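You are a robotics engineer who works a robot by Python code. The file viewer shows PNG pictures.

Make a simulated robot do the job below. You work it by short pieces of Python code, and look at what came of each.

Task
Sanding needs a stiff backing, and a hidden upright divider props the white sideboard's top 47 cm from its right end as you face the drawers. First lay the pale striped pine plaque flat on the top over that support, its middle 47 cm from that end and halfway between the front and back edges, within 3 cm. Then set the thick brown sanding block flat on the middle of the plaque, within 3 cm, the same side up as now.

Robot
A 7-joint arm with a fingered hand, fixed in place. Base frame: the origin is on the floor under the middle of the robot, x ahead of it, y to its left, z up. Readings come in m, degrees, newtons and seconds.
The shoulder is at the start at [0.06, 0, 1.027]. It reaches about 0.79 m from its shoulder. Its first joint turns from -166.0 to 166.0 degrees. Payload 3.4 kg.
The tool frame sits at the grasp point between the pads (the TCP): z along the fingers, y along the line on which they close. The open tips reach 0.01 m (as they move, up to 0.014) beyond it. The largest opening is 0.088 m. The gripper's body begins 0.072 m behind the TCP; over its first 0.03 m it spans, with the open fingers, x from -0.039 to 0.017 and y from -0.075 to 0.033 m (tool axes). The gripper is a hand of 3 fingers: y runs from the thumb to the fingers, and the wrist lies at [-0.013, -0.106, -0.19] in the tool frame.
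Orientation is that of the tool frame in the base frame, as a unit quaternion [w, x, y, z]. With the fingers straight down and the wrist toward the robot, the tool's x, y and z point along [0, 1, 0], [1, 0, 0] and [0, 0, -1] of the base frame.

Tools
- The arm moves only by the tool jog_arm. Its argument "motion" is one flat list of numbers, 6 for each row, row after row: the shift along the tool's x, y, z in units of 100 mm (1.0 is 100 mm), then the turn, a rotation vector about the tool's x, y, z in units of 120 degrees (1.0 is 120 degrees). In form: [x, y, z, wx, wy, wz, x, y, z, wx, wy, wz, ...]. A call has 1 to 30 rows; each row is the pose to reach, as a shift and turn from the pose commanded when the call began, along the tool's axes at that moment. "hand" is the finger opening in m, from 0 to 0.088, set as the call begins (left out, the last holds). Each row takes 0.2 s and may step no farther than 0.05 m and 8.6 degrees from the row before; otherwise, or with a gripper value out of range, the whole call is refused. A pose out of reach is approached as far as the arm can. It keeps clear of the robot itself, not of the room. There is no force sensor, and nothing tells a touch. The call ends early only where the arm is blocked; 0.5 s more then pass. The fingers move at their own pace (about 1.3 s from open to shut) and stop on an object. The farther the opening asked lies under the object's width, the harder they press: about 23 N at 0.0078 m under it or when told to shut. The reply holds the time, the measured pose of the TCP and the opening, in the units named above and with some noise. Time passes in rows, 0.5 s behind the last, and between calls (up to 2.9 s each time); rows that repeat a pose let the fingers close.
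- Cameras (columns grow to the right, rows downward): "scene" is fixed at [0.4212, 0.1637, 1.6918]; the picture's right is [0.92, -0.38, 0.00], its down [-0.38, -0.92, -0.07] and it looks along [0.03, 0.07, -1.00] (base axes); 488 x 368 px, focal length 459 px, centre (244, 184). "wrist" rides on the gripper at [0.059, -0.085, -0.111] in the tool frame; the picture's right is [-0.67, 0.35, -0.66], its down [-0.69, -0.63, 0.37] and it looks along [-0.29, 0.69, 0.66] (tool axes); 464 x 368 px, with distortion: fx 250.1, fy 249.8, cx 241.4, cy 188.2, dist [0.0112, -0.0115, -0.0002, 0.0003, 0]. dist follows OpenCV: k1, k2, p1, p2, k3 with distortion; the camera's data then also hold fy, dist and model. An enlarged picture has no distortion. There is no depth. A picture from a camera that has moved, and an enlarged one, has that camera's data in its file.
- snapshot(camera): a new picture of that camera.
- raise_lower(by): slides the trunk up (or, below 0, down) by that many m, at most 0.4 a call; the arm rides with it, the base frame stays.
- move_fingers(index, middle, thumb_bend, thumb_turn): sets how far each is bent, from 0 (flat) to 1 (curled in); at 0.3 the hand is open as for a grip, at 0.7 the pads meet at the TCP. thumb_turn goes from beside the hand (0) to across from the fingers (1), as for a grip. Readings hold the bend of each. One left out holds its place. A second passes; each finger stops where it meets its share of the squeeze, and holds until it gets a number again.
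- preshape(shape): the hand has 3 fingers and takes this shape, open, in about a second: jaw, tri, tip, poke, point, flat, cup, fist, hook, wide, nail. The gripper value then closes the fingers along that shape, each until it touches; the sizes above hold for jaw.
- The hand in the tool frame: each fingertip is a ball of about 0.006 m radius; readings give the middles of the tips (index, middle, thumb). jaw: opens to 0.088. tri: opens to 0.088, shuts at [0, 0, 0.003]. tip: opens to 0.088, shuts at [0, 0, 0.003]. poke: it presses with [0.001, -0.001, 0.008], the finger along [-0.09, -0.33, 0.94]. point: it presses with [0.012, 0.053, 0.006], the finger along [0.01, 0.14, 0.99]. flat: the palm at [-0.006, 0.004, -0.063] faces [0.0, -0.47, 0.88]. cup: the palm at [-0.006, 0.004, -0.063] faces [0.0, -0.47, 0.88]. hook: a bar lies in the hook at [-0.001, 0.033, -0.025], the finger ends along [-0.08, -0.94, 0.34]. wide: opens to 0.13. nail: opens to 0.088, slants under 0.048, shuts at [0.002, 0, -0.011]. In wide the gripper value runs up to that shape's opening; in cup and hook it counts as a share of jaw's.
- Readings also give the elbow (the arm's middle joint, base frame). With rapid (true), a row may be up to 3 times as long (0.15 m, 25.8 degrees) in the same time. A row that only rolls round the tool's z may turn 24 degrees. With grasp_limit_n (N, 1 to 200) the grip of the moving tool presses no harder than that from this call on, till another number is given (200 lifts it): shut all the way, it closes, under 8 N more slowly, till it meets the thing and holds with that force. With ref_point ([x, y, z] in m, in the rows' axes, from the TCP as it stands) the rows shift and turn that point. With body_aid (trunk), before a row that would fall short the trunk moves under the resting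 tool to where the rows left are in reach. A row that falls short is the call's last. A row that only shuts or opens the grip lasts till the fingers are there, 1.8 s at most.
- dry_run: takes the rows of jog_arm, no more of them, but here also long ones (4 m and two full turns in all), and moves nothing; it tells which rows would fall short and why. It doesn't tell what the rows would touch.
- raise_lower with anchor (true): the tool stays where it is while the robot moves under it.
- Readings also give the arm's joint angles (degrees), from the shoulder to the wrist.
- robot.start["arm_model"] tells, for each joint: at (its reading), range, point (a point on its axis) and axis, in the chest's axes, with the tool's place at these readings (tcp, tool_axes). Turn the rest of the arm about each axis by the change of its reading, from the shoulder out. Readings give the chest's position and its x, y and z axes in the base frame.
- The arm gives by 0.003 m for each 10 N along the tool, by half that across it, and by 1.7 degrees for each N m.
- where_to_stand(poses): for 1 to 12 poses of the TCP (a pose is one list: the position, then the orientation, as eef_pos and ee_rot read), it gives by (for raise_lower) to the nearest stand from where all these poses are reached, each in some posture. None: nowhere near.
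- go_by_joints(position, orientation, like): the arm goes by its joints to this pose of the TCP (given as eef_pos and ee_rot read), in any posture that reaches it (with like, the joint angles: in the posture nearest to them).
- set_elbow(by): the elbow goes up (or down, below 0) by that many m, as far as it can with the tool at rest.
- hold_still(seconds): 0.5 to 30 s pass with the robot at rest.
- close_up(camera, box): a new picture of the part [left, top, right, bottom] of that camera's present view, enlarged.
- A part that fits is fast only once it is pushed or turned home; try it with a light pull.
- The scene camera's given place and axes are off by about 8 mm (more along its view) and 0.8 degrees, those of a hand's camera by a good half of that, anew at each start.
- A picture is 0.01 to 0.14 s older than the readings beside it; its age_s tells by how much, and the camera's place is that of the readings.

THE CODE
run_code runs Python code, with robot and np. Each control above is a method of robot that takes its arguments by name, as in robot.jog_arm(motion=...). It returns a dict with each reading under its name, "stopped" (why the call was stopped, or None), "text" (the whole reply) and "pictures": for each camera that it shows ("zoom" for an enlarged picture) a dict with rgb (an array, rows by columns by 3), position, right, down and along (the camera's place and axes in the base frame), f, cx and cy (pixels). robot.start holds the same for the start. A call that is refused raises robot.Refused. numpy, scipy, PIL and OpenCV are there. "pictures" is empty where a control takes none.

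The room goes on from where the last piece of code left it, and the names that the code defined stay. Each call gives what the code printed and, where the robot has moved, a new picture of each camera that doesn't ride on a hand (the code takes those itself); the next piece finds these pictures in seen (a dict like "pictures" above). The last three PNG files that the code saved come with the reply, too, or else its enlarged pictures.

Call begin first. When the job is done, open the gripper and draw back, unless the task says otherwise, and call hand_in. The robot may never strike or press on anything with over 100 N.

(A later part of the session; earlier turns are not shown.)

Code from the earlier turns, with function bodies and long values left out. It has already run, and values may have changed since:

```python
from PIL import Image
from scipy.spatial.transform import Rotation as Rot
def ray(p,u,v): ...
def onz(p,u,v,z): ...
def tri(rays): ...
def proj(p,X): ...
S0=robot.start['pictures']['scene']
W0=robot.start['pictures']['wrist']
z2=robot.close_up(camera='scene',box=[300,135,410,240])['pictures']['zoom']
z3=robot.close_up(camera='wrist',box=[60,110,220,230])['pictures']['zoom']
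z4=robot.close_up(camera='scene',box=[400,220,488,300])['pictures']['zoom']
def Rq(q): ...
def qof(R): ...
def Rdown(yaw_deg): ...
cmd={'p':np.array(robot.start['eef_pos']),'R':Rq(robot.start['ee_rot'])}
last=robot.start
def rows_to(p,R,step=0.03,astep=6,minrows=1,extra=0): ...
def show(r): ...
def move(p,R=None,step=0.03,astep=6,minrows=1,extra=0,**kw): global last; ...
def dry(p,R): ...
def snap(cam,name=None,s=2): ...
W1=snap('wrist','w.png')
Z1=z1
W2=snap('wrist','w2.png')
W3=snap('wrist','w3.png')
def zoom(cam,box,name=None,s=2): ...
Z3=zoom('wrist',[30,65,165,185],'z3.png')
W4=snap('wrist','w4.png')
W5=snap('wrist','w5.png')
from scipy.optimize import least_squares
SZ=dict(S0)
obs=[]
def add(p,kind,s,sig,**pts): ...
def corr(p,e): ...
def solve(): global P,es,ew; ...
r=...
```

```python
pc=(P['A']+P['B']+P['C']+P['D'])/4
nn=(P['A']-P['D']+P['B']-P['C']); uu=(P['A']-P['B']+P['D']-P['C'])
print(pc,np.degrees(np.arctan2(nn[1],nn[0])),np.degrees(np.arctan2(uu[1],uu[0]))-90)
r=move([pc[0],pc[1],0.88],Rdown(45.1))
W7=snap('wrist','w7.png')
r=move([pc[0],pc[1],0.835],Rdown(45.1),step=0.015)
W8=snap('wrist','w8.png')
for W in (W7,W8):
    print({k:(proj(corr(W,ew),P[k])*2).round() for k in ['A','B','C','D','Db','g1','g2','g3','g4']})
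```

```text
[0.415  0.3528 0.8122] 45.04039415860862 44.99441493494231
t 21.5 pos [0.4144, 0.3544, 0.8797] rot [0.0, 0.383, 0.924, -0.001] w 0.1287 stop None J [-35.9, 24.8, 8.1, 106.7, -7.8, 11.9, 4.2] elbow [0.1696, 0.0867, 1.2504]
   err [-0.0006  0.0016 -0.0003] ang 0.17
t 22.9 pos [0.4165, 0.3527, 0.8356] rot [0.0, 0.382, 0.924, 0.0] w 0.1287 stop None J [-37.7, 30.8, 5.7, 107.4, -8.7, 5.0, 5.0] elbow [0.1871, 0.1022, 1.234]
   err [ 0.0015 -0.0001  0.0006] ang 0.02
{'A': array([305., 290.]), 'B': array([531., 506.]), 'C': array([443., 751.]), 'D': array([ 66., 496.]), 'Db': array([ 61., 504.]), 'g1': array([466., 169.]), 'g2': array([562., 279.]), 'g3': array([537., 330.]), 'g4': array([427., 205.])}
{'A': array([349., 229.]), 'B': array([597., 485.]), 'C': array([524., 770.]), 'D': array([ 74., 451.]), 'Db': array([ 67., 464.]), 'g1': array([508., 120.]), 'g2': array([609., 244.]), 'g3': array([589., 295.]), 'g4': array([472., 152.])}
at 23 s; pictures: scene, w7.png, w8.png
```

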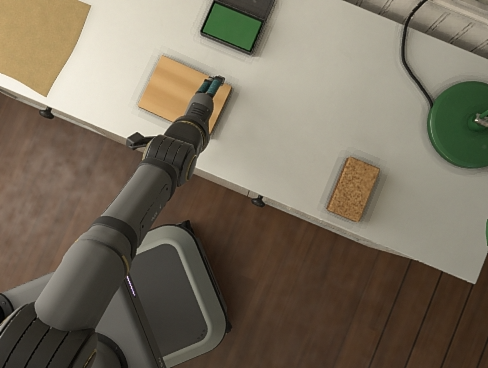

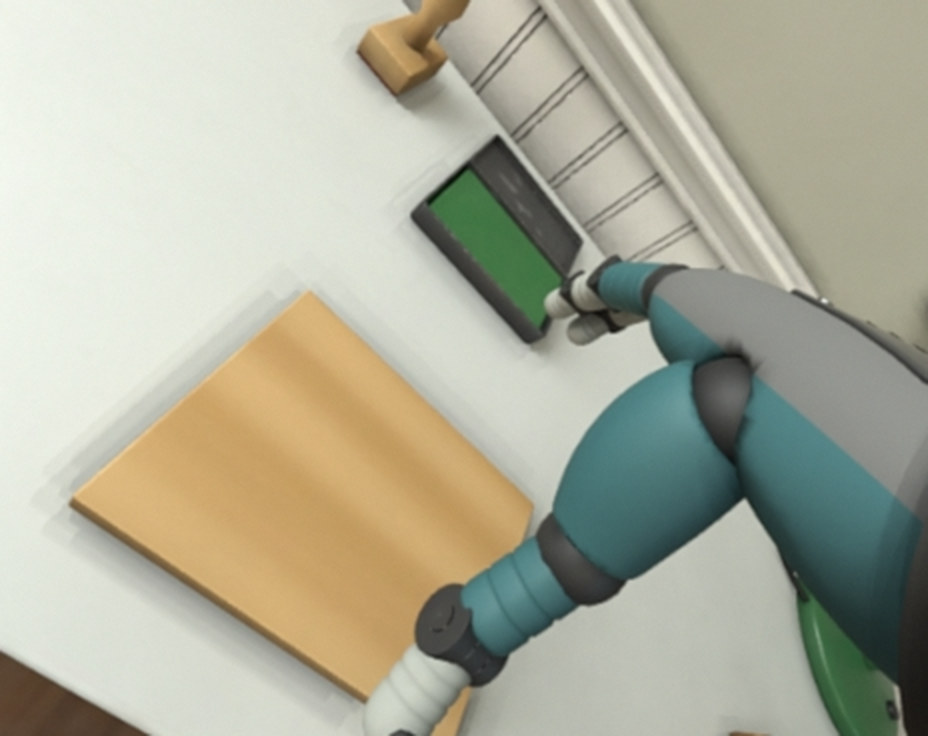

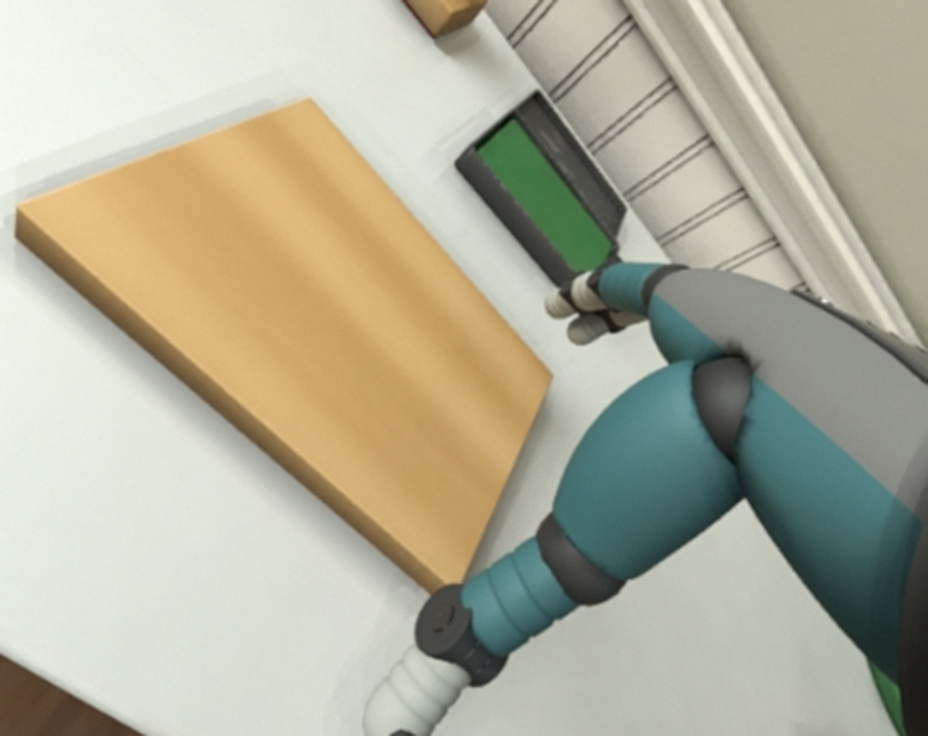

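```python
add(W7,'w',2,0.7,A=(308,290),B=(534,507),D=(75,497),Db=(70,506),g1=(468,168),g4=(428,206))
add(W8,'w',2,0.7,g1=(513,119),g2=(612,246),g4=(477,151))
solve()
Wc=corr(W8,ew)
for k,v in dict(A=(312,98),B=(553,376),D=(18,207)).items(): print(k,onz(Wc,v[0]/2,v[1]/2,P['A'][2]))
r=move([pc[0],pc[1],0.89],step=0.015)
r=robot.hold_still(seconds=2); show(r)
W9=snap('wrist','w9.png')
Z9=zoom('scene',[120,35,260,165],'z9.png')
```

```text
ew [-0.0023  0.     -0.0039 -0.0166 -0.0006  0.0008] es [ 0.0018  0.0023  0.0046 -0.014   0.0007  0.0023] rms 0.810233336403243
A [0.4004 0.4436 0.815 ] [0.0009 0.001  0.0045]
B [0.5055 0.3371 0.8149] [0.0013 0.0009 0.0046]
C [0.429  0.2608 0.813 ] [0.001  0.0008 0.0048]
D [0.3236 0.3673 0.8131] [0.0007 0.0007 0.0046]
Db [0.3236 0.3672 0.8012] [0.0009 0.0007 0.0051]
K [ 0.7784 -0.1408  0.796 ] [0.004  0.0038 0.0059]
b1 [0.6429 0.1781 0.834 ] [0.003  0.0012 0.0061]
b2 [0.689  0.1347 0.8283] [0.0033 0.0016 0.006 ]
b3 [0.6126 0.058  0.8264] [0.0027 0.0022 0.0061]
b4 [0.57   0.1    0.8196] [0.0027 0.002  0.0071]
g1 [0.5264 0.5562 0.8131] [0.0015 0.0017 0.0046]
g2 [0.5952 0.4849 0.8151] [0.0018 0.0016 0.0046]
g3 [0.5527 0.4417 0.8131] [0.0018 0.0015 0.0048]
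g4 [0.4809 0.5114 0.8155] [0.0013 0.0014 0.0046]
p1 [0.6438 0.1778 0.8041] [0.0033 0.0015 0.0069]
p4 [0.5694 0.1031 0.8031] [0.0025 0.0018 0.0069]
A [0.3929 0.5001 0.815 ]
B [0.4937 0.3896 0.815 ]
D [0.3118 0.4254 0.815 ]
t 24.2 pos [0.4185, 0.3514, 0.8866] rot [0.001, 0.384, 0.924, -0.001] w 0.1287 stop None J [-34.1, 23.9, 9.5, 106.5, -7.5, 13.0, 3.2] elbow [0.1709, 0.0803, 1.2509]
   err [ 0.0035 -0.0014 -0.0034] ang 0.28
t 26.2 pos [0.4184, 0.3516, 0.8867] rot [0.001, 0.384, 0.924, -0.001] w 0.1287 stop None J [-34.1, 23.9, 9.5, 106.4, -7.5, 13.0, 3.2] elbow [0.1709, 0.0803, 1.2509]
at 26 s; pictures: scene, w9.png, z9.png
```

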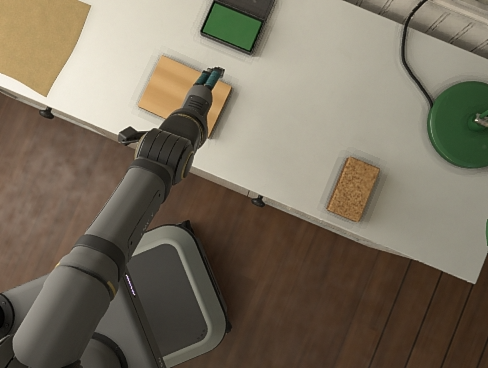

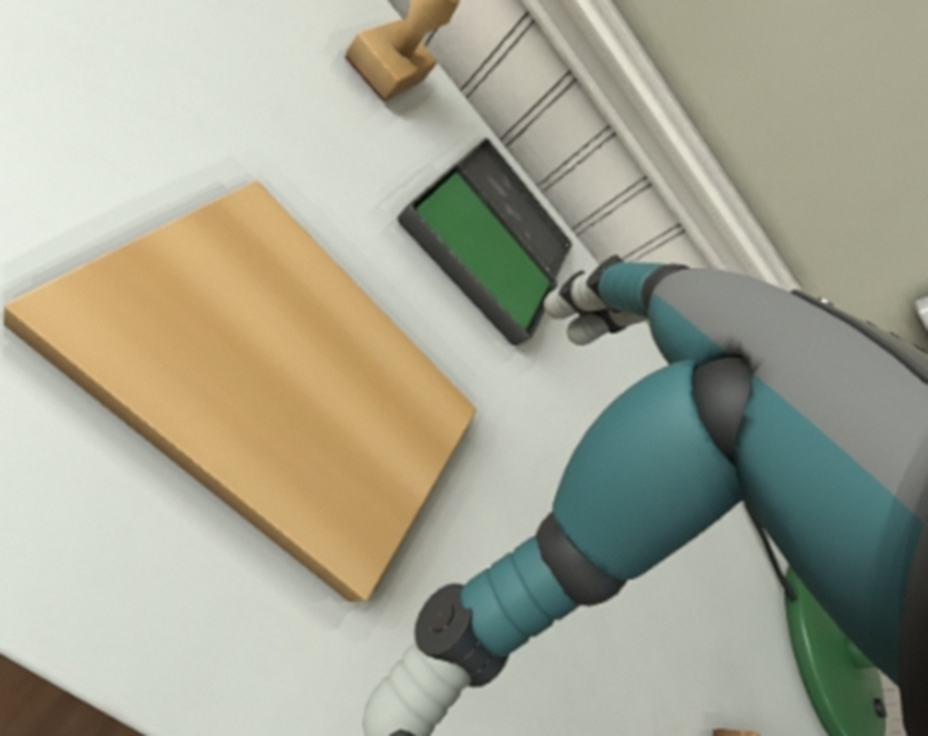

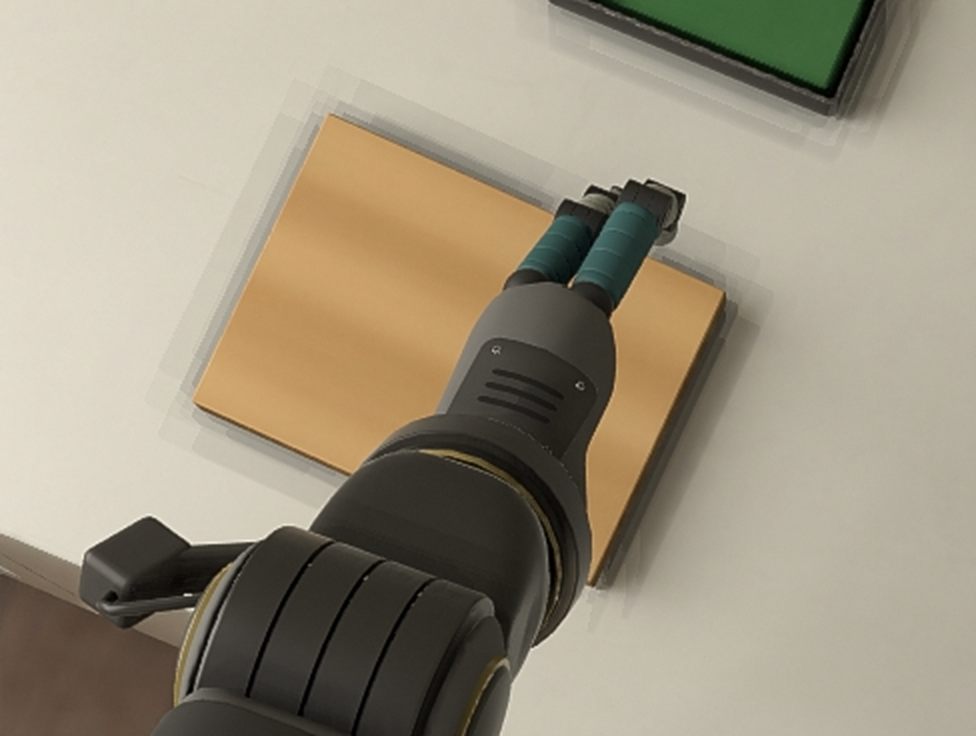

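```python
add(W8,'w',2,0.7,A2=(312,98),B2=(553,376),D2=(18,207),D2b=(15,236))
add(W9,'w',2,0.7,A2=(257,181),B2=(476,409),C2=(367,596),D2=(8,304),D2b=(4,321),g1=(457,171),g2=(553,283),g3=(526,333),g4=(416,208))
add(Z9,'s',2,1.5,A2=(330,114),B2=(725,291),C2=(591,583),D2=(195,403))
solve()
pc=(P['A2']+P['B2']+P['C2']+P['D2'])/4
nn=(P['A2']-P['D2']+P['B2']-P['C2']); uu=(P['A2']-P['B2']+P['D2']-P['C2'])
y1,y2=np.degrees(np.arctan2(nn[1],nn[0])),np.degrees(np.arctan2(uu[1],uu[0]))-90
print(pc,y1,y2,np.linalg.norm(nn)/2,np.linalg.norm(uu)/2)
yawp=(y1+y2)/2
r=move([pc[0],pc[1],0.88],Rdown(yawp),step=0.015)
r=move([pc[0],pc[1],0.84],Rdown(yawp),step=0.01)
W10=snap('wrist','w10.png')
print({k:(proj(corr(W10,ew),P[k])*2).round() for k in ['A2','B2','C2','D2','g1','g2','g3','g4']})
```

```text
ew [-0.0024  0.     -0.0041 -0.0164  0.0002  0.0009] es [ 0.0024  0.0014  0.0046 -0.0148 -0.0002  0.0034] rms 0.8164358287130157
A [0.4005 0.4437 0.815 ] [0.0009 0.001  0.0046]
A2 [0.3913 0.4974 0.8172] [0.001  0.0016 0.0046]
B [0.5055 0.3371 0.815 ] [0.0013 0.0009 0.0047]
B2 [0.4922 0.3893 0.8161] [0.0014 0.001  0.0046]
C [0.4289 0.2609 0.8134] [0.001  0.0008 0.0049]
C2 [0.4129 0.3164 0.8162] [0.0012 0.0009 0.0049]
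D [0.3236 0.3673 0.8134] [0.0007 0.0007 0.0047]
D2 [0.3118 0.4247 0.8163] [0.0007 0.0026 0.0059]
D2b [0.3115 0.428  0.7986] [0.0007 0.0024 0.0059]
Db [0.3235 0.3672 0.8017] [0.0009 0.0007 0.0051]
K [ 0.7776 -0.1404  0.7968] [0.0038 0.0037 0.0058]
b1 [0.6426 0.1781 0.8346] [0.003  0.0012 0.0061]
b2 [0.6885 0.1348 0.8289] [0.0032 0.0016 0.006 ]
b3 [0.6123 0.0583 0.8271] [0.0026 0.0021 0.0061]
b4 [0.5697 0.1002 0.8204] [0.0027 0.002  0.0071]
g1 [0.5264 0.5562 0.8137] [0.0015 0.0017 0.0047]
g2 [0.5953 0.4844 0.8156] [0.0018 0.0015 0.0047]
g3 [0.5527 0.4413 0.8137] [0.0017 0.0014 0.0048]
g4 [0.481  0.5114 0.8159] [0.0013 0.0014 0.0046]
p1 [0.6434 0.1778 0.8048] [0.0033 0.0015 0.0069]
p4 [0.569  0.1033 0.8039] [0.0024 0.0018 0.0069]
[0.4021 0.4069 0.8164] 42.52701679673102 43.022730760094134 0.10772794048877353 0.1480295022815693
t 27.5 pos [0.4043, 0.4042, 0.8801] rot [-0.001, 0.399, 0.917, -0.002] w 0.1287 stop None J [-50.6, 29.7, -1.4, 98.4, -11.8, 15.5, 16.8] elbow [0.1609, 0.1223, 1.235]
   err [ 0.0022 -0.0027  0.0001] ang 0.32
t 29.1 pos [0.404, 0.4053, 0.8386] rot [0.001, 0.402, 0.916, -0.001] w 0.1287 stop None J [-53.3, 35.0, -4.5, 99.0, -12.7, 9.8, 19.6] elbow [0.1681, 0.1433, 1.2205]
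   err [ 0.0019 -0.0016 -0.0014] ang 0.23
{'A2': array([351., 231.]), 'B2': array([594., 480.]), 'C2': array([526., 753.]), 'D2': array([ 88., 450.]), 'g1': array([535., 192.]), 'g2': array([636., 310.]), 'g3': array([621., 374.]), 'g4': array([505., 243.])}
at 29 s; pictures: scene, w10.png
```

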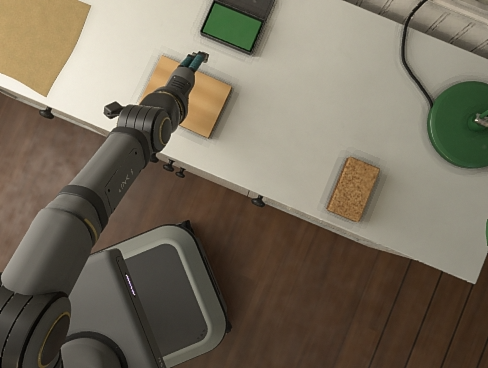

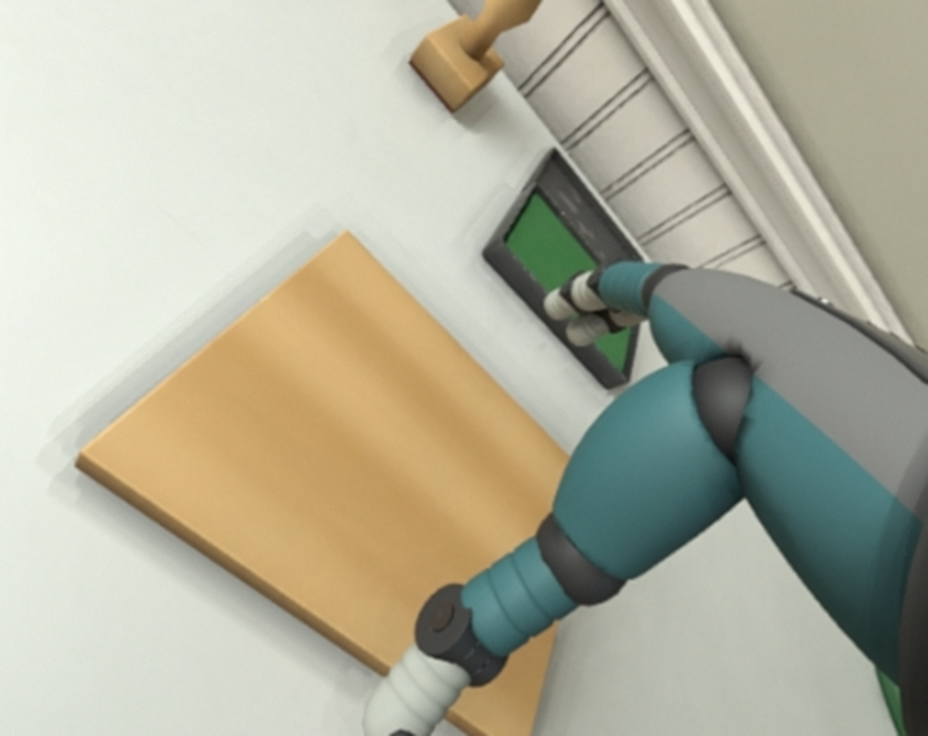

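```python
add(W10,'w',2,0.7,A2=(347,231),D2=(80,453),D2b=(75,464),g1=(538,193),g3=(625,376),g4=(506,243))
xy=np.array([pc[0]-0.002,pc[1]+0.002])
r=move([*xy,0.825],step=0.008)
r=move([*xy,0.815],step=0.005); print(r['bend'],r['fingertips'])
r=move([*xy,0.815],hand=0.122,minrows=3); print(r['bend'],r['fingertips'])
W11=snap('wrist','w11.png')
Z11=zoom('wrist',[250,130,330,200],'z11.png')
```

```text
t 30.0 pos [0.4028, 0.4077, 0.8221] rot [0.001, 0.402, 0.916, -0.001] w 0.1287 stop None J [-54.7, 37.2, -5.8, 99.0, -12.7, 7.6, 20.6] elbow [0.1696, 0.15, 1.2156]
   err [ 0.0027 -0.0012 -0.0029] ang 0.23
t 31.2 pos [0.403, 0.4075, 0.8151] rot [0.001, 0.402, 0.916, -0.001] w 0.1287 stop None J [-55.0, 38.7, -6.2, 98.6, -12.6, 6.5, 20.9] elbow [0.1712, 0.1516, 1.2086]
   err [ 0.0029 -0.0014  0.0001] ang 0.23
[0.13, 0.15, 0.0, 1.0] [[0.0043, 0.0711, -0.0123], [-0.0085, 0.0706, -0.0112], [0.0012, -0.0708, -0.0134]]
t 32.6 pos [0.4029, 0.4073, 0.8148] rot [0.001, 0.402, 0.916, -0.001] w 0.1213 stop None J [-55.0, 38.7, -6.2, 98.6, -12.6, 6.5, 20.9] elbow [0.1712, 0.1516, 1.2086]
   err [ 0.0028 -0.0016 -0.0002] ang 0.23
[0.17, 0.18, 0.0, 1.0] [[0.005, 0.0667, -0.0085], [-0.0094, 0.0661, -0.0075], [0.0001, -0.0672, -0.0092]]
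at 33 s; pictures: scene, w11.png, z11.png
```

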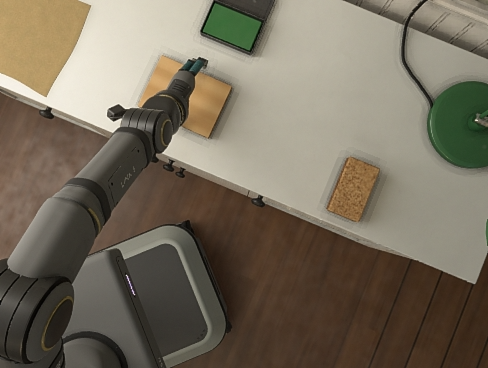

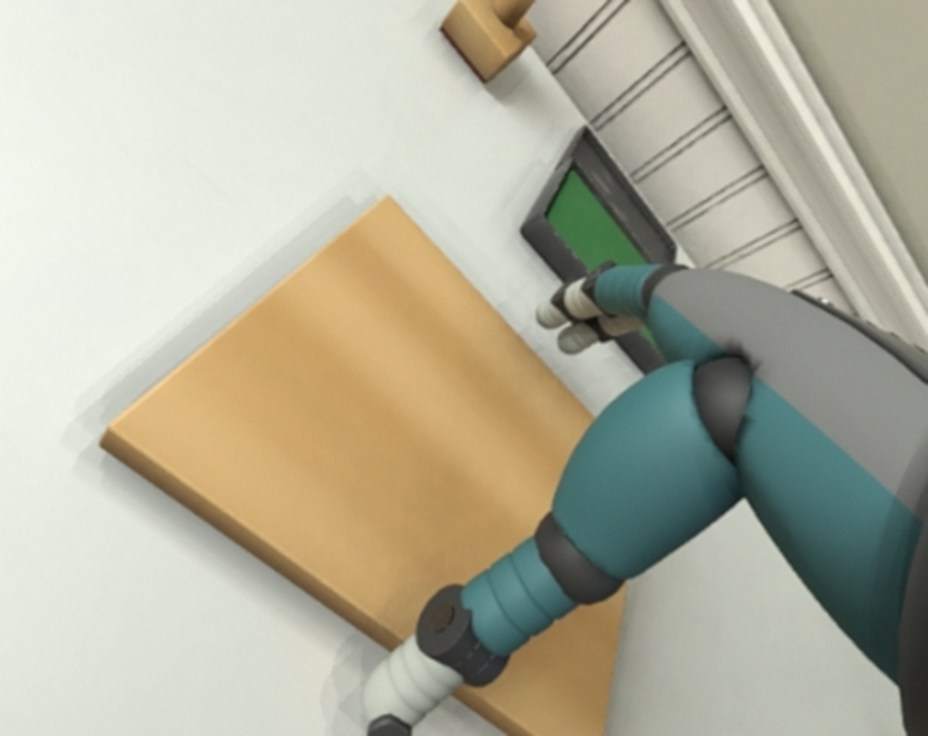

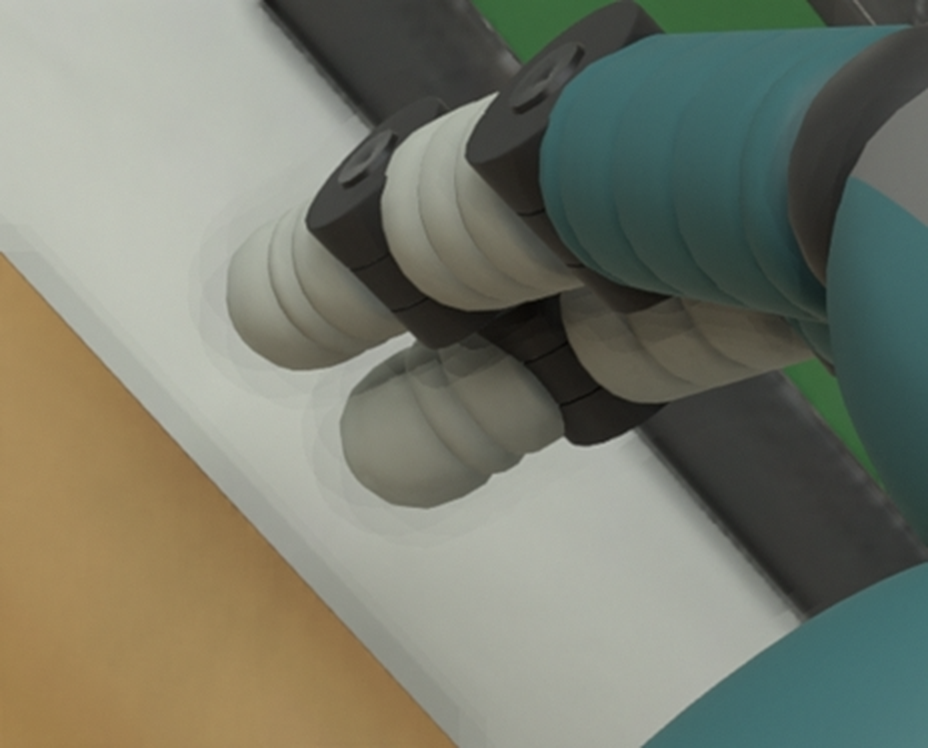

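```python
add(W11,'w',2,0.7,A2=(388,196),D2=(108,427),D2b=(99,443),g1=(575,168),g4=(548,218))
solve()
for z in (0.812,0.809,0.807,0.805,0.803,0.801):
    r=move([*xy,z],minrows=2); print('    ',z,r['bend'],r['fingertips'])
    if r['eef_pos'][2]-z>0.0018 or r['stopped']: break
W12=snap('wrist','w12.png')
```

```text
ew [-0.0027 -0.0011 -0.0038 -0.0152 -0.0021 -0.0045] es [ 0.003   0.0005  0.0062 -0.0144 -0.0016 -0.0002] rms 0.9329096291758089
A [0.3997 0.4447 0.8148] [0.0008 0.001  0.0048]
A2 [0.3904 0.4996 0.8151] [0.001  0.0013 0.0047]
B [0.505  0.3386 0.815 ] [0.0014 0.0009 0.0048]
B2 [0.4913 0.3907 0.8163] [0.0013 0.001  0.0048]
C [0.4288 0.2621 0.8138] [0.0011 0.0009 0.0051]
C2 [0.4125 0.3175 0.8169] [0.0011 0.0008 0.005 ]
D [0.3232 0.368  0.8138] [0.0007 0.0006 0.0049]
D2 [0.3105 0.4254 0.8155] [0.0007 0.0008 0.0047]
D2b [0.3106 0.4258 0.8028] [0.0007 0.0008 0.0047]
Db [0.3232 0.3679 0.8015] [0.001  0.0007 0.0054]
K [ 0.7778 -0.1363  0.7978] [0.0037 0.0036 0.0059]
b1 [0.6421 0.1797 0.8349] [0.003  0.0011 0.0062]
b2 [0.6879 0.1369 0.8295] [0.0031 0.0015 0.006 ]
b3 [0.612  0.0606 0.8284] [0.0025 0.0021 0.0061]
b4 [0.5693 0.1021 0.8221] [0.0028 0.002  0.0076]
g1 [0.5243 0.5564 0.8146] [0.0015 0.0016 0.0048]
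g2 [0.594  0.4862 0.8152] [0.0017 0.0015 0.0048]
g3 [0.5507 0.442  0.815 ] [0.0019 0.0013 0.005 ]
g4 [0.4794 0.5121 0.8163] [0.0012 0.0011 0.0047]
p1 [0.6427 0.1795 0.8058] [0.0031 0.0013 0.0069]
p4 [0.5687 0.1052 0.8058] [0.0023 0.0018 0.0068]
t 33.2 pos [0.4023, 0.4073, 0.812] rot [0.001, 0.402, 0.916, -0.002] w 0.1218 stop None J [-55.0, 39.0, -6.3, 98.6, -12.6, 6.2, 20.9] elbow [0.1701, 0.1556, 1.2082]
   err [ 0.0022 -0.0016  0.    ] ang 0.3
     0.812 [0.17, 0.18, 0.0, 1.0] [[0.005, 0.0667, -0.0085], [-0.0094, 0.0661, -0.0075], [0.0001, -0.0672, -0.0092]]
t 34.0 pos [0.4025, 0.4068, 0.8095] rot [0.001, 0.402, 0.916, -0.002] w 0.1218 stop None J [-55.3, 39.5, -6.6, 98.6, -12.5, 5.8, 21.1] elbow [0.1728, 0.1548, 1.2069]
   err [ 0.0024 -0.0021  0.0005] ang 0.3
     0.809 [0.17, 0.18, 0.0, 1.0] [[0.005, 0.0667, -0.0085], [-0.0094, 0.0661, -0.0075], [0.0001, -0.0672, -0.0092]]
t 34.7 pos [0.4037, 0.4082, 0.8069] rot [0.001, 0.402, 0.916, -0.001] w 0.1218 stop None J [-55.5, 39.8, -6.7, 98.4, -12.5, 5.6, 21.2] elbow [0.1738, 0.1583, 1.206]
   err [ 0.0036 -0.0007 -0.0001] ang 0.23
     0.807 [0.17, 0.18, 0.0, 1.0] [[0.005, 0.0667, -0.0085], [-0.0094, 0.0661, -0.0075], [0.0001, -0.0672, -0.0092]]
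t 35.5 pos [0.4015, 0.4089, 0.8042] rot [0.001, 0.402, 0.916, -0.001] w 0.1218 stop None J [-55.7, 40.0, -6.9, 98.5, -12.5, 5.3, 21.3] elbow [0.1734, 0.1565, 1.2023]
   err [ 0.0014 -0.     -0.0008] ang 0.23
     0.805 [0.17, 0.18, 0.0, 1.0] [[0.005, 0.0667, -0.0085], [-0.0094, 0.0661, -0.0075], [0.0001, -0.0672, -0.0092]]
t 36.2 pos [0.403, 0.4079, 0.8016] rot [0.001, 0.402, 0.916, -0.001] w 0.1218 stop None J [-55.6, 40.4, -6.9, 98.4, -12.5, 4.9, 21.3] elbow [0.1733, 0.1541, 1.2005]
   err [ 0.0029 -0.001  -0.0014] ang 0.23
     0.803 [0.17, 0.18, 0.0, 1.0] [[0.005, 0.0667, -0.0085], [-0.0094, 0.0661, -0.0075], [0.0001, -0.0672, -0.0092]]
t 37.0 pos [0.4027, 0.4075, 0.8015] rot [0.001, 0.402, 0.916, -0.002] w 0.1218 stop None J [-55.7, 40.8, -6.9, 98.3, -12.4, 4.8, 21.3] elbow [0.1748, 0.1609, 1.2007]
   err [ 0.0026 -0.0014  0.0005] ang 0.3
     0.801 [0.17, 0.18, 0.0, 1.0] [[0.005, 0.0667, -0.0085], [-0.0094, 0.0661, -0.0075], [0.0, -0.0678, -0.0088]]
at 37 s; pictures: scene, w12.png
```

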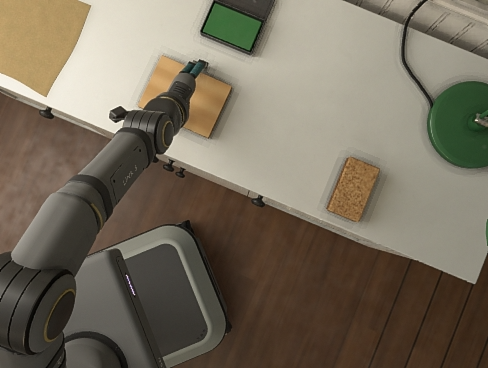

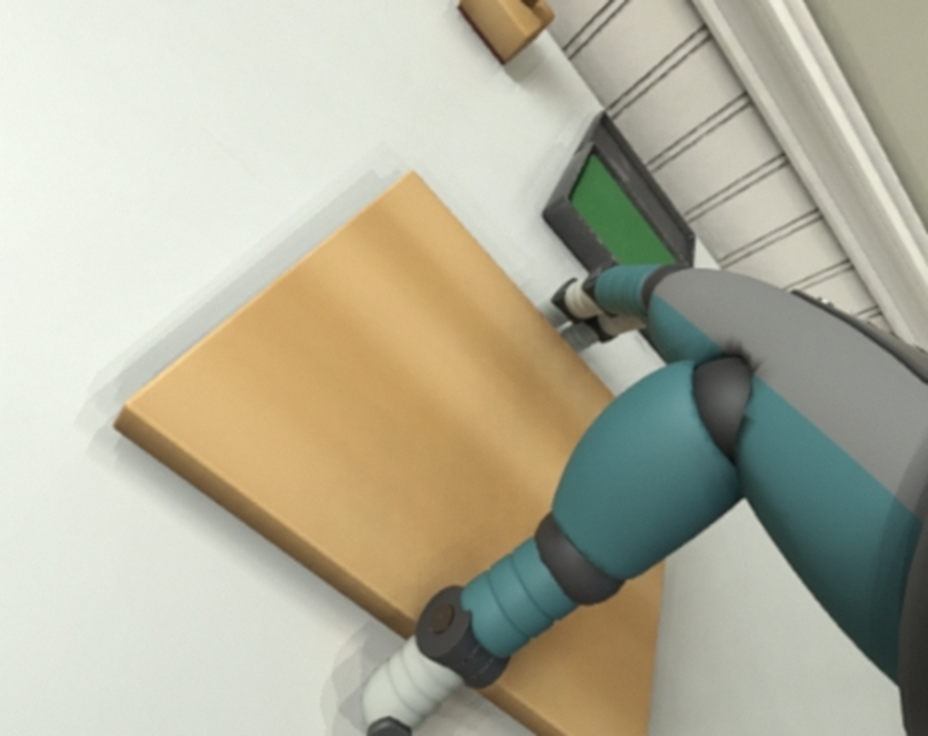

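```python
for z in (0.799,0.797):
    r=move([*xy,z],minrows=2); print('    ',z,r['bend'],r['fingertips'])
    if r['eef_pos'][2]-z>0.0018 or r['stopped']: break
W13=snap('wrist','w13.png')
Z13=zoom('wrist',[150,270,280,368],'z13.png')
```

```text
t 37.8 pos [0.4012, 0.4086, 0.7991] rot [-0.001, 0.402, 0.915, -0.004] w 0.1227 stop None J [-55.9, 41.0, -7.1, 98.3, -12.4, 4.8, 21.4] elbow [0.1731, 0.1607, 1.1997]
   err [ 0.0011 -0.0003  0.0001] ang 0.52
     0.799 [0.17, 0.18, 0.0, 1.0] [[0.005, 0.0667, -0.0085], [-0.0094, 0.0661, -0.0075], [0.0001, -0.0681, -0.01]]
t 38.8 pos [0.4017, 0.4079, 0.7981] rot [-0.001, 0.402, 0.915, -0.004] w 0.1232 stop None J [-55.7, 41.2, -6.9, 98.0, -12.4, 4.8, 21.3] elbow [0.1748, 0.1591, 1.1999]
   err [ 0.0016 -0.001   0.0011] ang 0.52
     0.797 [0.17, 0.19, 0.0, 1.0] [[0.005, 0.0667, -0.0085], [-0.0093, 0.0662, -0.0086], [0.0001, -0.0681, -0.01]]
at 39 s; pictures: scene, w13.png, z13.png
```

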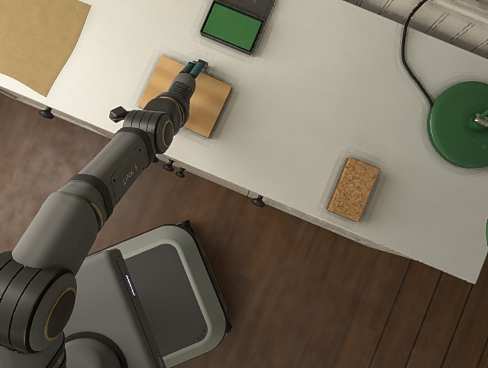

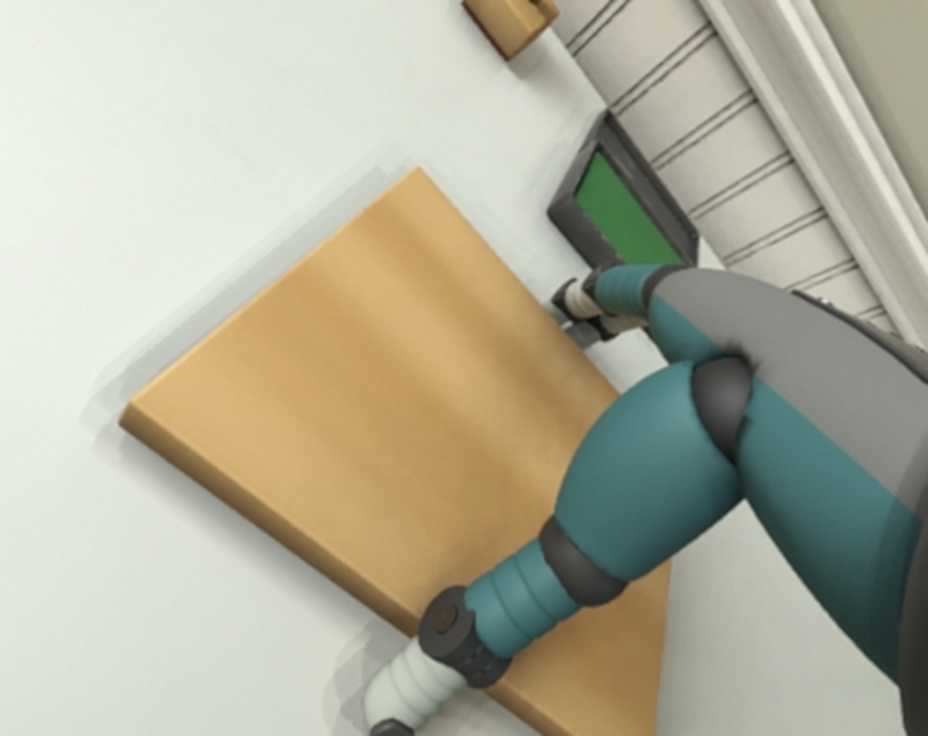

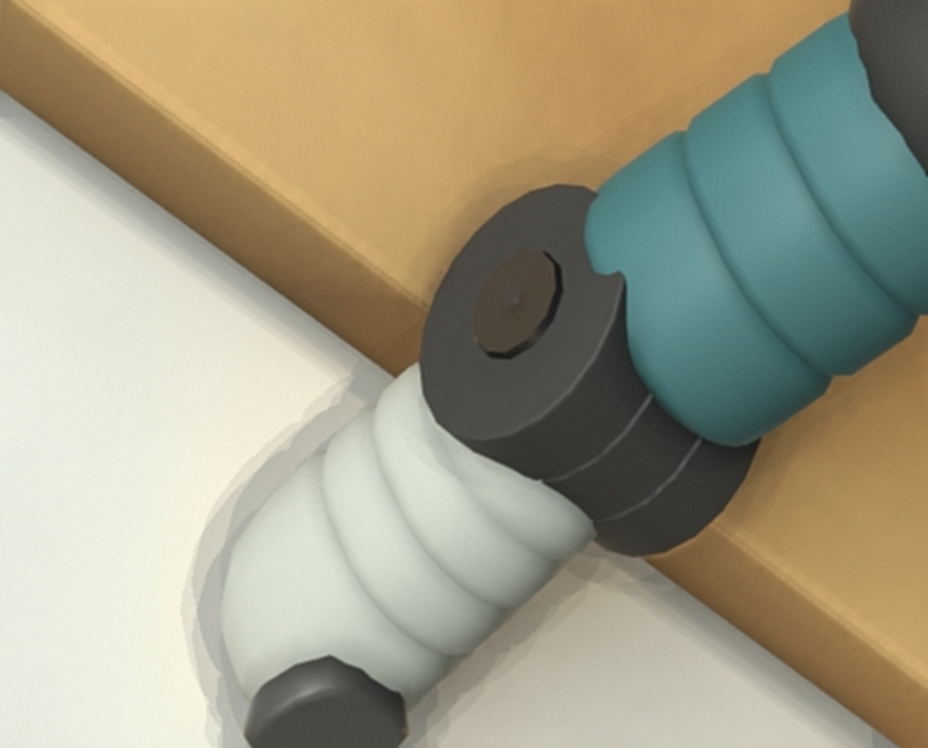

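```python
r=move([*xy,0.8045],minrows=2); print(r['bend'],r['fingertips'])
r=move([*xy,0.8045],hand=0.09,grasp_limit_n=12,minrows=8); print(r['text'])
W14=snap('wrist','w14.png')
Z14=zoom('wrist',[150,270,280,368],'z14.png')
```

```text
t 40.0 pos [0.4015, 0.4074, 0.8025] rot [0.0, 0.402, 0.916, -0.001] w 0.1221 stop None J [-55.4, 40.3, -6.7, 98.4, -12.5, 5.1, 21.1] elbow [0.1737, 0.1585, 1.2045]
   err [ 0.0014 -0.0015 -0.002 ] ang 0.2
[0.17, 0.19, 0.0, 1.0] [[0.005, 0.0667, -0.0085], [-0.009, 0.0672, -0.0067], [-0.0004, -0.067, -0.0094]]
t 42.4 pos [0.403, 0.4073, 0.8045] rot [0.001, 0.402, 0.916, 0.0] w 0.1087 stop None J [-55.5, 40.1, -6.9, 98.5, -12.4, 5.0, 21.2] elbow [0.1741, 0.1574, 1.2061]
   err [ 0.0029 -0.0016  0.    ] ang 0.2
time_s: 42.4
eef_pos: [0.403, 0.4073, 0.8045]
ee_rot: [0.001, 0.402, 0.916, 0.0]
width: 0.1087
shape: wide
bend: [0.23, 0.24, 0.0, 1.0]
fingertips: [[0.005, 0.0593, -0.004], [-0.0088, 0.0604, -0.0015], [-0.0004, -0.0614, -0.0048]]
joint angles: [-55.5, 40.1, -6.9, 98.5, -12.4, 5.0, 21.2]
elbow: [0.1741, 0.1574, 1.2061]
joints allow a turn about the tool's z of: [100.0, -100.0]
trunk travel left (down, up): [-0.5, 0.09]
chest position: [-0.0006, 0.0016, 1.0263]
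chest axes: [[1.0, 0.0, 0.0004], [0.0, 1.0, -0.0012], [-0.0004, 0.0012, 1.0]]
at 42 s; pictures: scene, w14.png, z14.png
```

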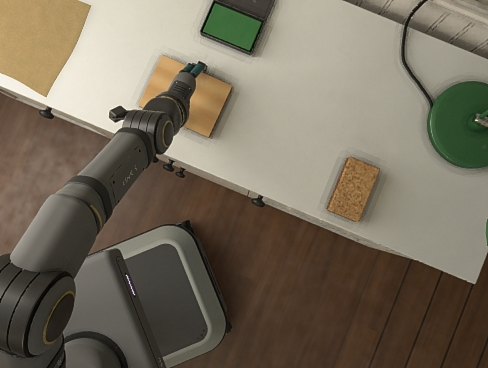

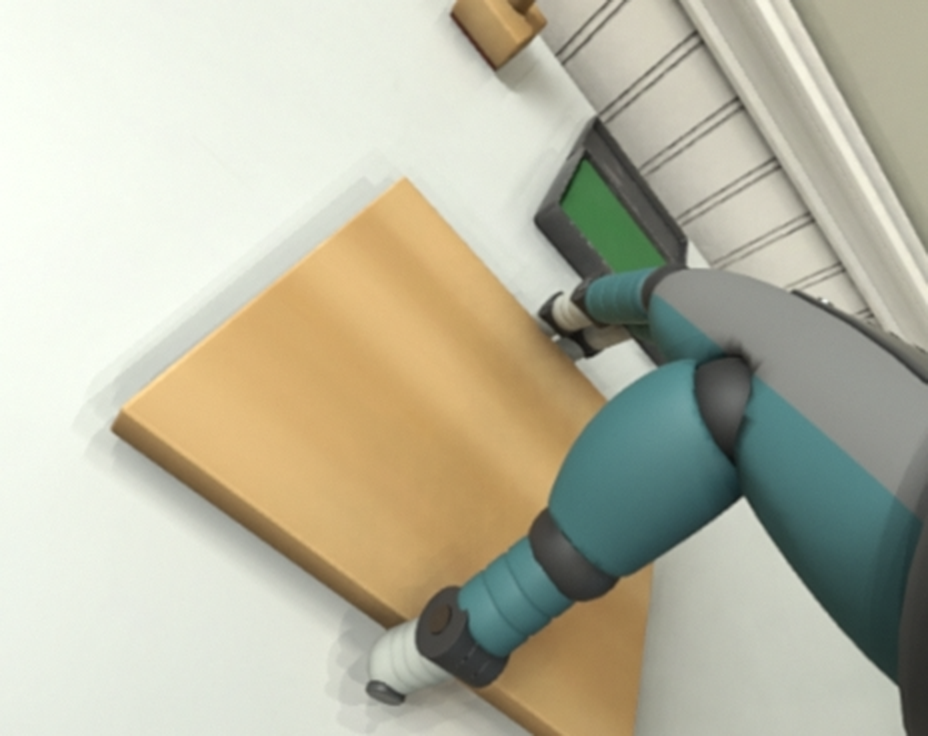

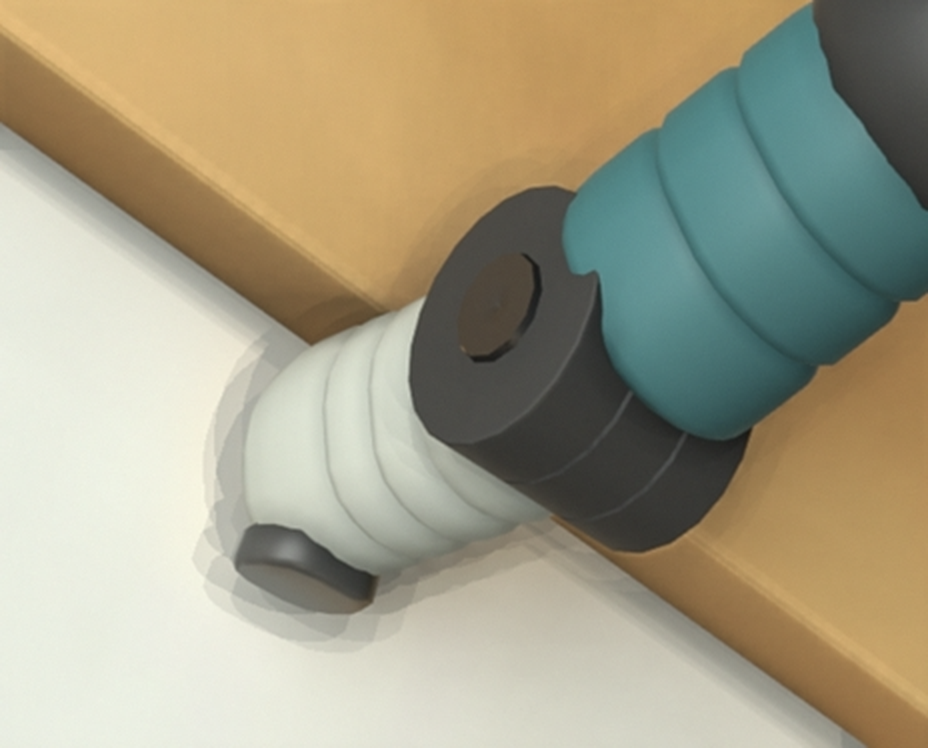

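```python
r=move([*xy,0.817],step=0.003); print(r['bend'],r['fingertips'])
W15=snap('wrist','w15.png')
```

```text
t 43.8 pos [0.3999, 0.4084, 0.8146] rot [0.001, 0.403, 0.915, -0.002] w 0.1079 stop None J [-55.4, 38.5, -6.5, 98.8, -12.4, 6.5, 20.9] elbow [0.1674, 0.1508, 1.2065]
   err [-0.0002 -0.0005 -0.0024] ang 0.41
[0.24, 0.24, 0.0, 1.0] [[0.005, 0.0593, -0.0047], [-0.0087, 0.0588, -0.0022], [-0.0004, -0.0614, -0.0048]]
at 44 s; pictures: scene, w15.png
```

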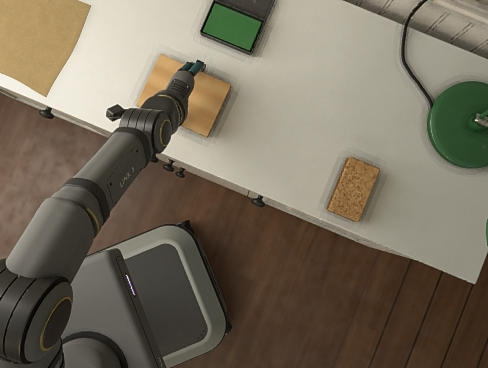

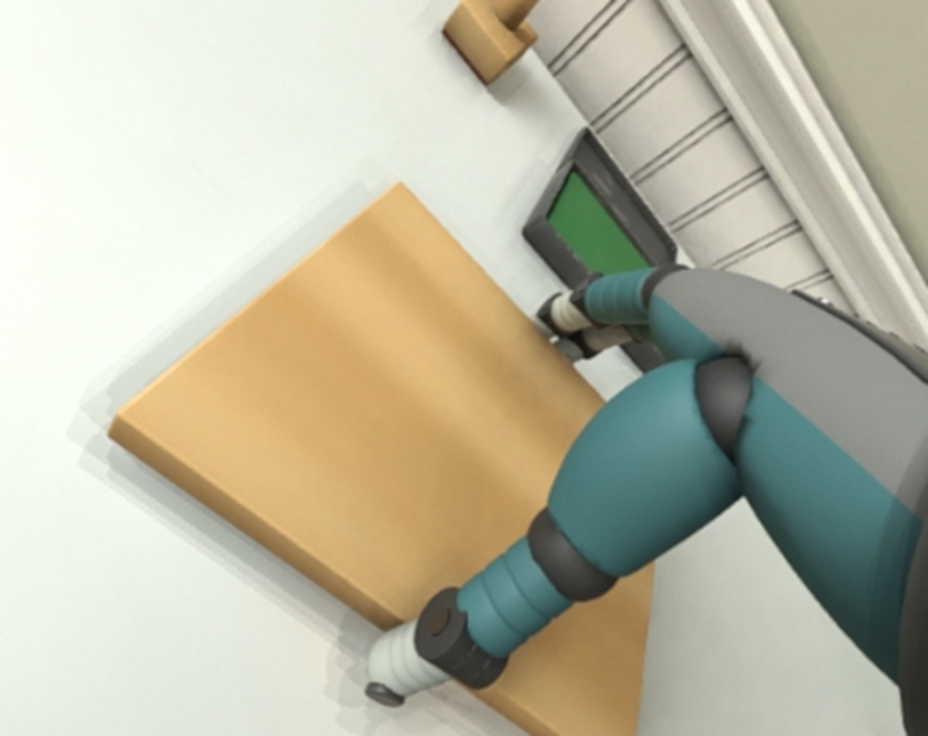

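```python
ZT=0.802
def tp(W,s,pts,kind='w',z=ZT): 
    Wc=corr(W,ew if kind=='w' else es); return [onz(Wc,a/s,b/s,z) for a,b in pts]
U=np.array([-1,1,0])/2**.5; N=np.array([1,1,0])/2**.5
def un(L): return [(round(float(p@U),4),round(float(p@N),4)) for p in L]
print('K',un(tp(z4,1,[(431,293)],'s')),un(tp(W3,2,[(452,192)])),un(tp(W4,2,[(770,655)])))
print('front S',un(tp(S0,3,[(0,256),(750,568),(1240,777)],'s')),'W0',un(tp(W0,2,[(0,492),(380,460)])),'W2',un(tp(W2,2,[(0,510),(560,415)])),'W3',un(tp(W3,2,[(0,628),(300,335)])),'W4',un(tp(W4,2,[(0,582),(650,647)])),'W9',un(tp(W9,2,[(0,653),(143,736)])))
print('back S',un(tp(S0,3,[(1030,0),(1464,178)],'s')),'W2',un(tp(W2,2,[(262,0),(520,125)])),'W4',un(tp(W4,2,[(400,99),(560,224)])),'W1',un(tp(W1,2,[(248,0),(590,393)])),'W0',un(tp(W0,2,[(340,75),(590,197)])))
print('right S',un(tp(z4,1,[(487,142)],'s')),'W3',un(tp(W3,2,[(290,0)])),'W2',un(tp(W2,2,[(530,140),(585,292)])),'W4',un(tp(W4,2,[(737,495)])))
print('pad',un(tp(S0,3,[(602,103),(756,168),(830,0)],'s',0.81)))
print('block',un([P[k] for k in ['b1','b2','b3','b4']]))
print('plaque',un([pc]))
```

```text
K [(-0.6444, 0.4538)] [(-0.6372, 0.4531)] [(-0.6385, 0.4533)]
front S [(0.3498, 0.4555), (-0.179, 0.4551), (-0.518, 0.4518)] W0 [(0.1063, 0.4545), (-0.1137, 0.4524)] W2 [(-0.0845, 0.4536), (-0.5048, 0.4518)] W3 [(-0.1623, 0.4539), (-0.3723, 0.4551)] W4 [(-0.0064, 0.4535), (-0.4143, 0.4511)] W9 [(0.0122, 0.4541), (-0.0325, 0.4535)]
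back S [(-0.2058, 0.8709), (-0.5114, 0.8689)] W2 [(-0.2763, 0.865), (-0.6315, 0.8635)] W4 [(-0.1176, 0.8673), (-0.3308, 0.8673)] W1 [(0.2681, 0.872), (-0.2608, 0.8605)] W0 [(-0.145, 0.8726), (-0.616, 0.8741)]
right S [(-0.6436, 0.5207)] W3 [(-0.6421, 0.6782)] W2 [(-0.6436, 0.8426), (-0.6429, 0.6053)] W4 [(-0.6437, 0.6265)]
pad [(0.0253, 0.6968), (-0.0834, 0.6955), (-0.0853, 0.8169)]
block [(-0.327, 0.5811), (-0.3896, 0.5832), (-0.39, 0.4756), (-0.3304, 0.4748)]
plaque [(0.0035, 0.5721)]
at 44 s; pictures: none, as the robot has not moved
```

```python
def UN(u,n,z): p=u*U+n*N; p[2]=z; return p
ug,ng=-0.642+0.47,(0.454+0.869)/2
print(UN(ug,ng,ZT))
r=move([*xy,0.832],step=0.005)
r=move(UN(ug-0.004,0.58,0.832),Rdown(45),step=0.012); print(r['fingertips'])
W16=snap('wrist','w16.png')
dry(UN(ug-0.004,ng,0.832),Rdown(45))
```

```text
[0.5894 0.3461 0.802 ]
t 45.2 pos [0.4003, 0.4064, 0.8317] rot [0.001, 0.403, 0.915, -0.002] w 0.1084 stop None J [-54.5, 35.9, -5.5, 99.2, -12.5, 8.7, 20.2] elbow [0.1692, 0.1432, 1.2168]
   err [ 0.0002 -0.0025 -0.0003] ang 0.41
t 48.9 pos [0.5348, 0.2862, 0.8314] rot [0.0, 0.382, 0.924, -0.001] w 0.1064 stop None J [-6.6, 44.9, 26.4, 89.1, -14.6, 14.9, -11.9] elbow [0.2609, 0.0394, 1.1885]
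   err [ 0.0002  0.0005 -0.0006] ang 0.14
[[0.0045, 0.0592, -0.003], [-0.0088, 0.0586, -0.0006], [0.0011, -0.0615, -0.0041]]
every row is in reach
fingertips at the last pose, as now bent (base frame): [[0.632, 0.388, 0.835], [0.642, 0.378, 0.833], [0.55, 0.3, 0.836]]
at 49 s; pictures: scene, w16.png
```

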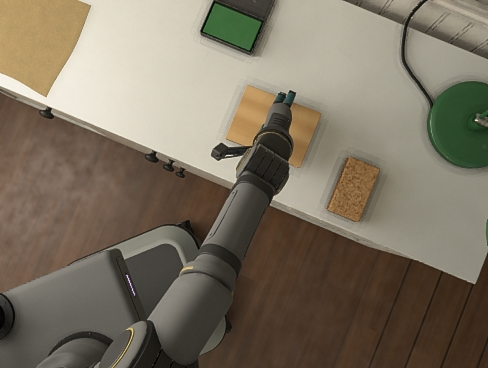

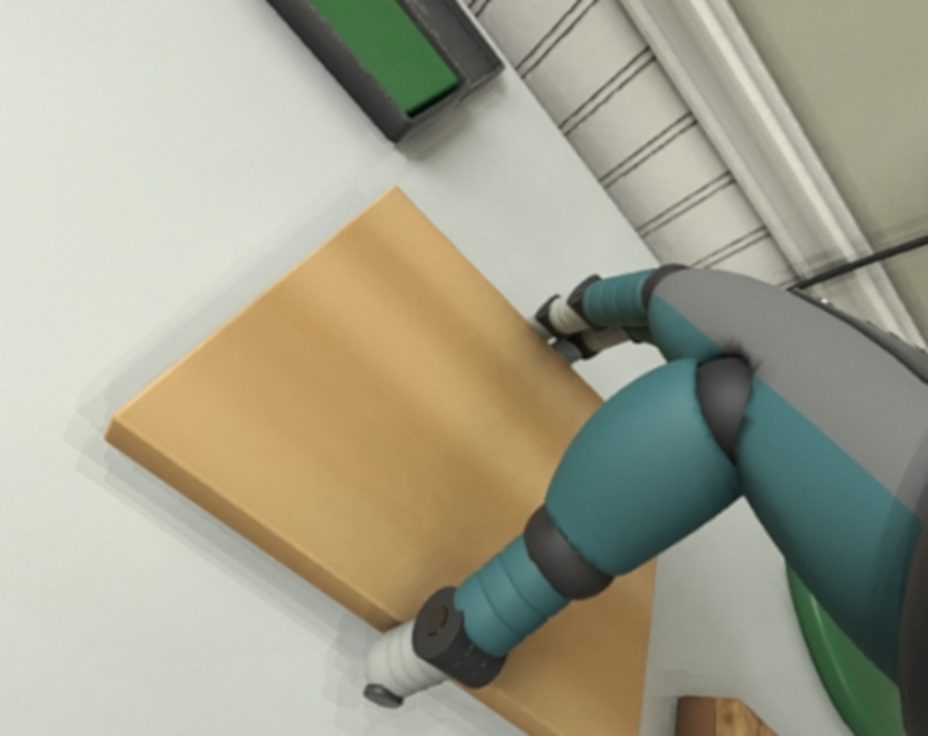

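```python
r=move(UN(ug-0.003,ng,0.830),step=0.012); print(r['fingertips'])
r=move(UN(ug-0.003,ng,0.814),step=0.005); print(r['fingertips'])
W17=snap('wrist','w17.png')
Z17=zoom('scene',[220,20,350,150],'z17.png')
```

```text
t 51.4 pos [0.5925, 0.3429, 0.8283] rot [0.001, 0.382, 0.924, -0.001] w 0.1064 stop None J [-16.7, 61.4, 24.0, 58.0, -15.6, 28.1, -11.6] elbow [0.2896, 0.0856, 1.1231]
   err [ 0.001  -0.0011 -0.0017] ang 0.18
[[0.0045, 0.0592, -0.003], [-0.0088, 0.0586, -0.0006], [0.0011, -0.0615, -0.0041]]
t 52.6 pos [0.5936, 0.3419, 0.8155] rot [0.001, 0.382, 0.924, -0.001] w 0.1066 stop None J [-16.8, 63.0, 23.7, 57.9, -15.8, 26.7, -11.9] elbow [0.2916, 0.0811, 1.1165]
   err [ 0.0021 -0.0021  0.0015] ang 0.18
[[0.0045, 0.0592, -0.003], [-0.0091, 0.059, -0.002], [0.0009, -0.0592, -0.0045]]
at 53 s; pictures: scene, w17.png, z17.png
```

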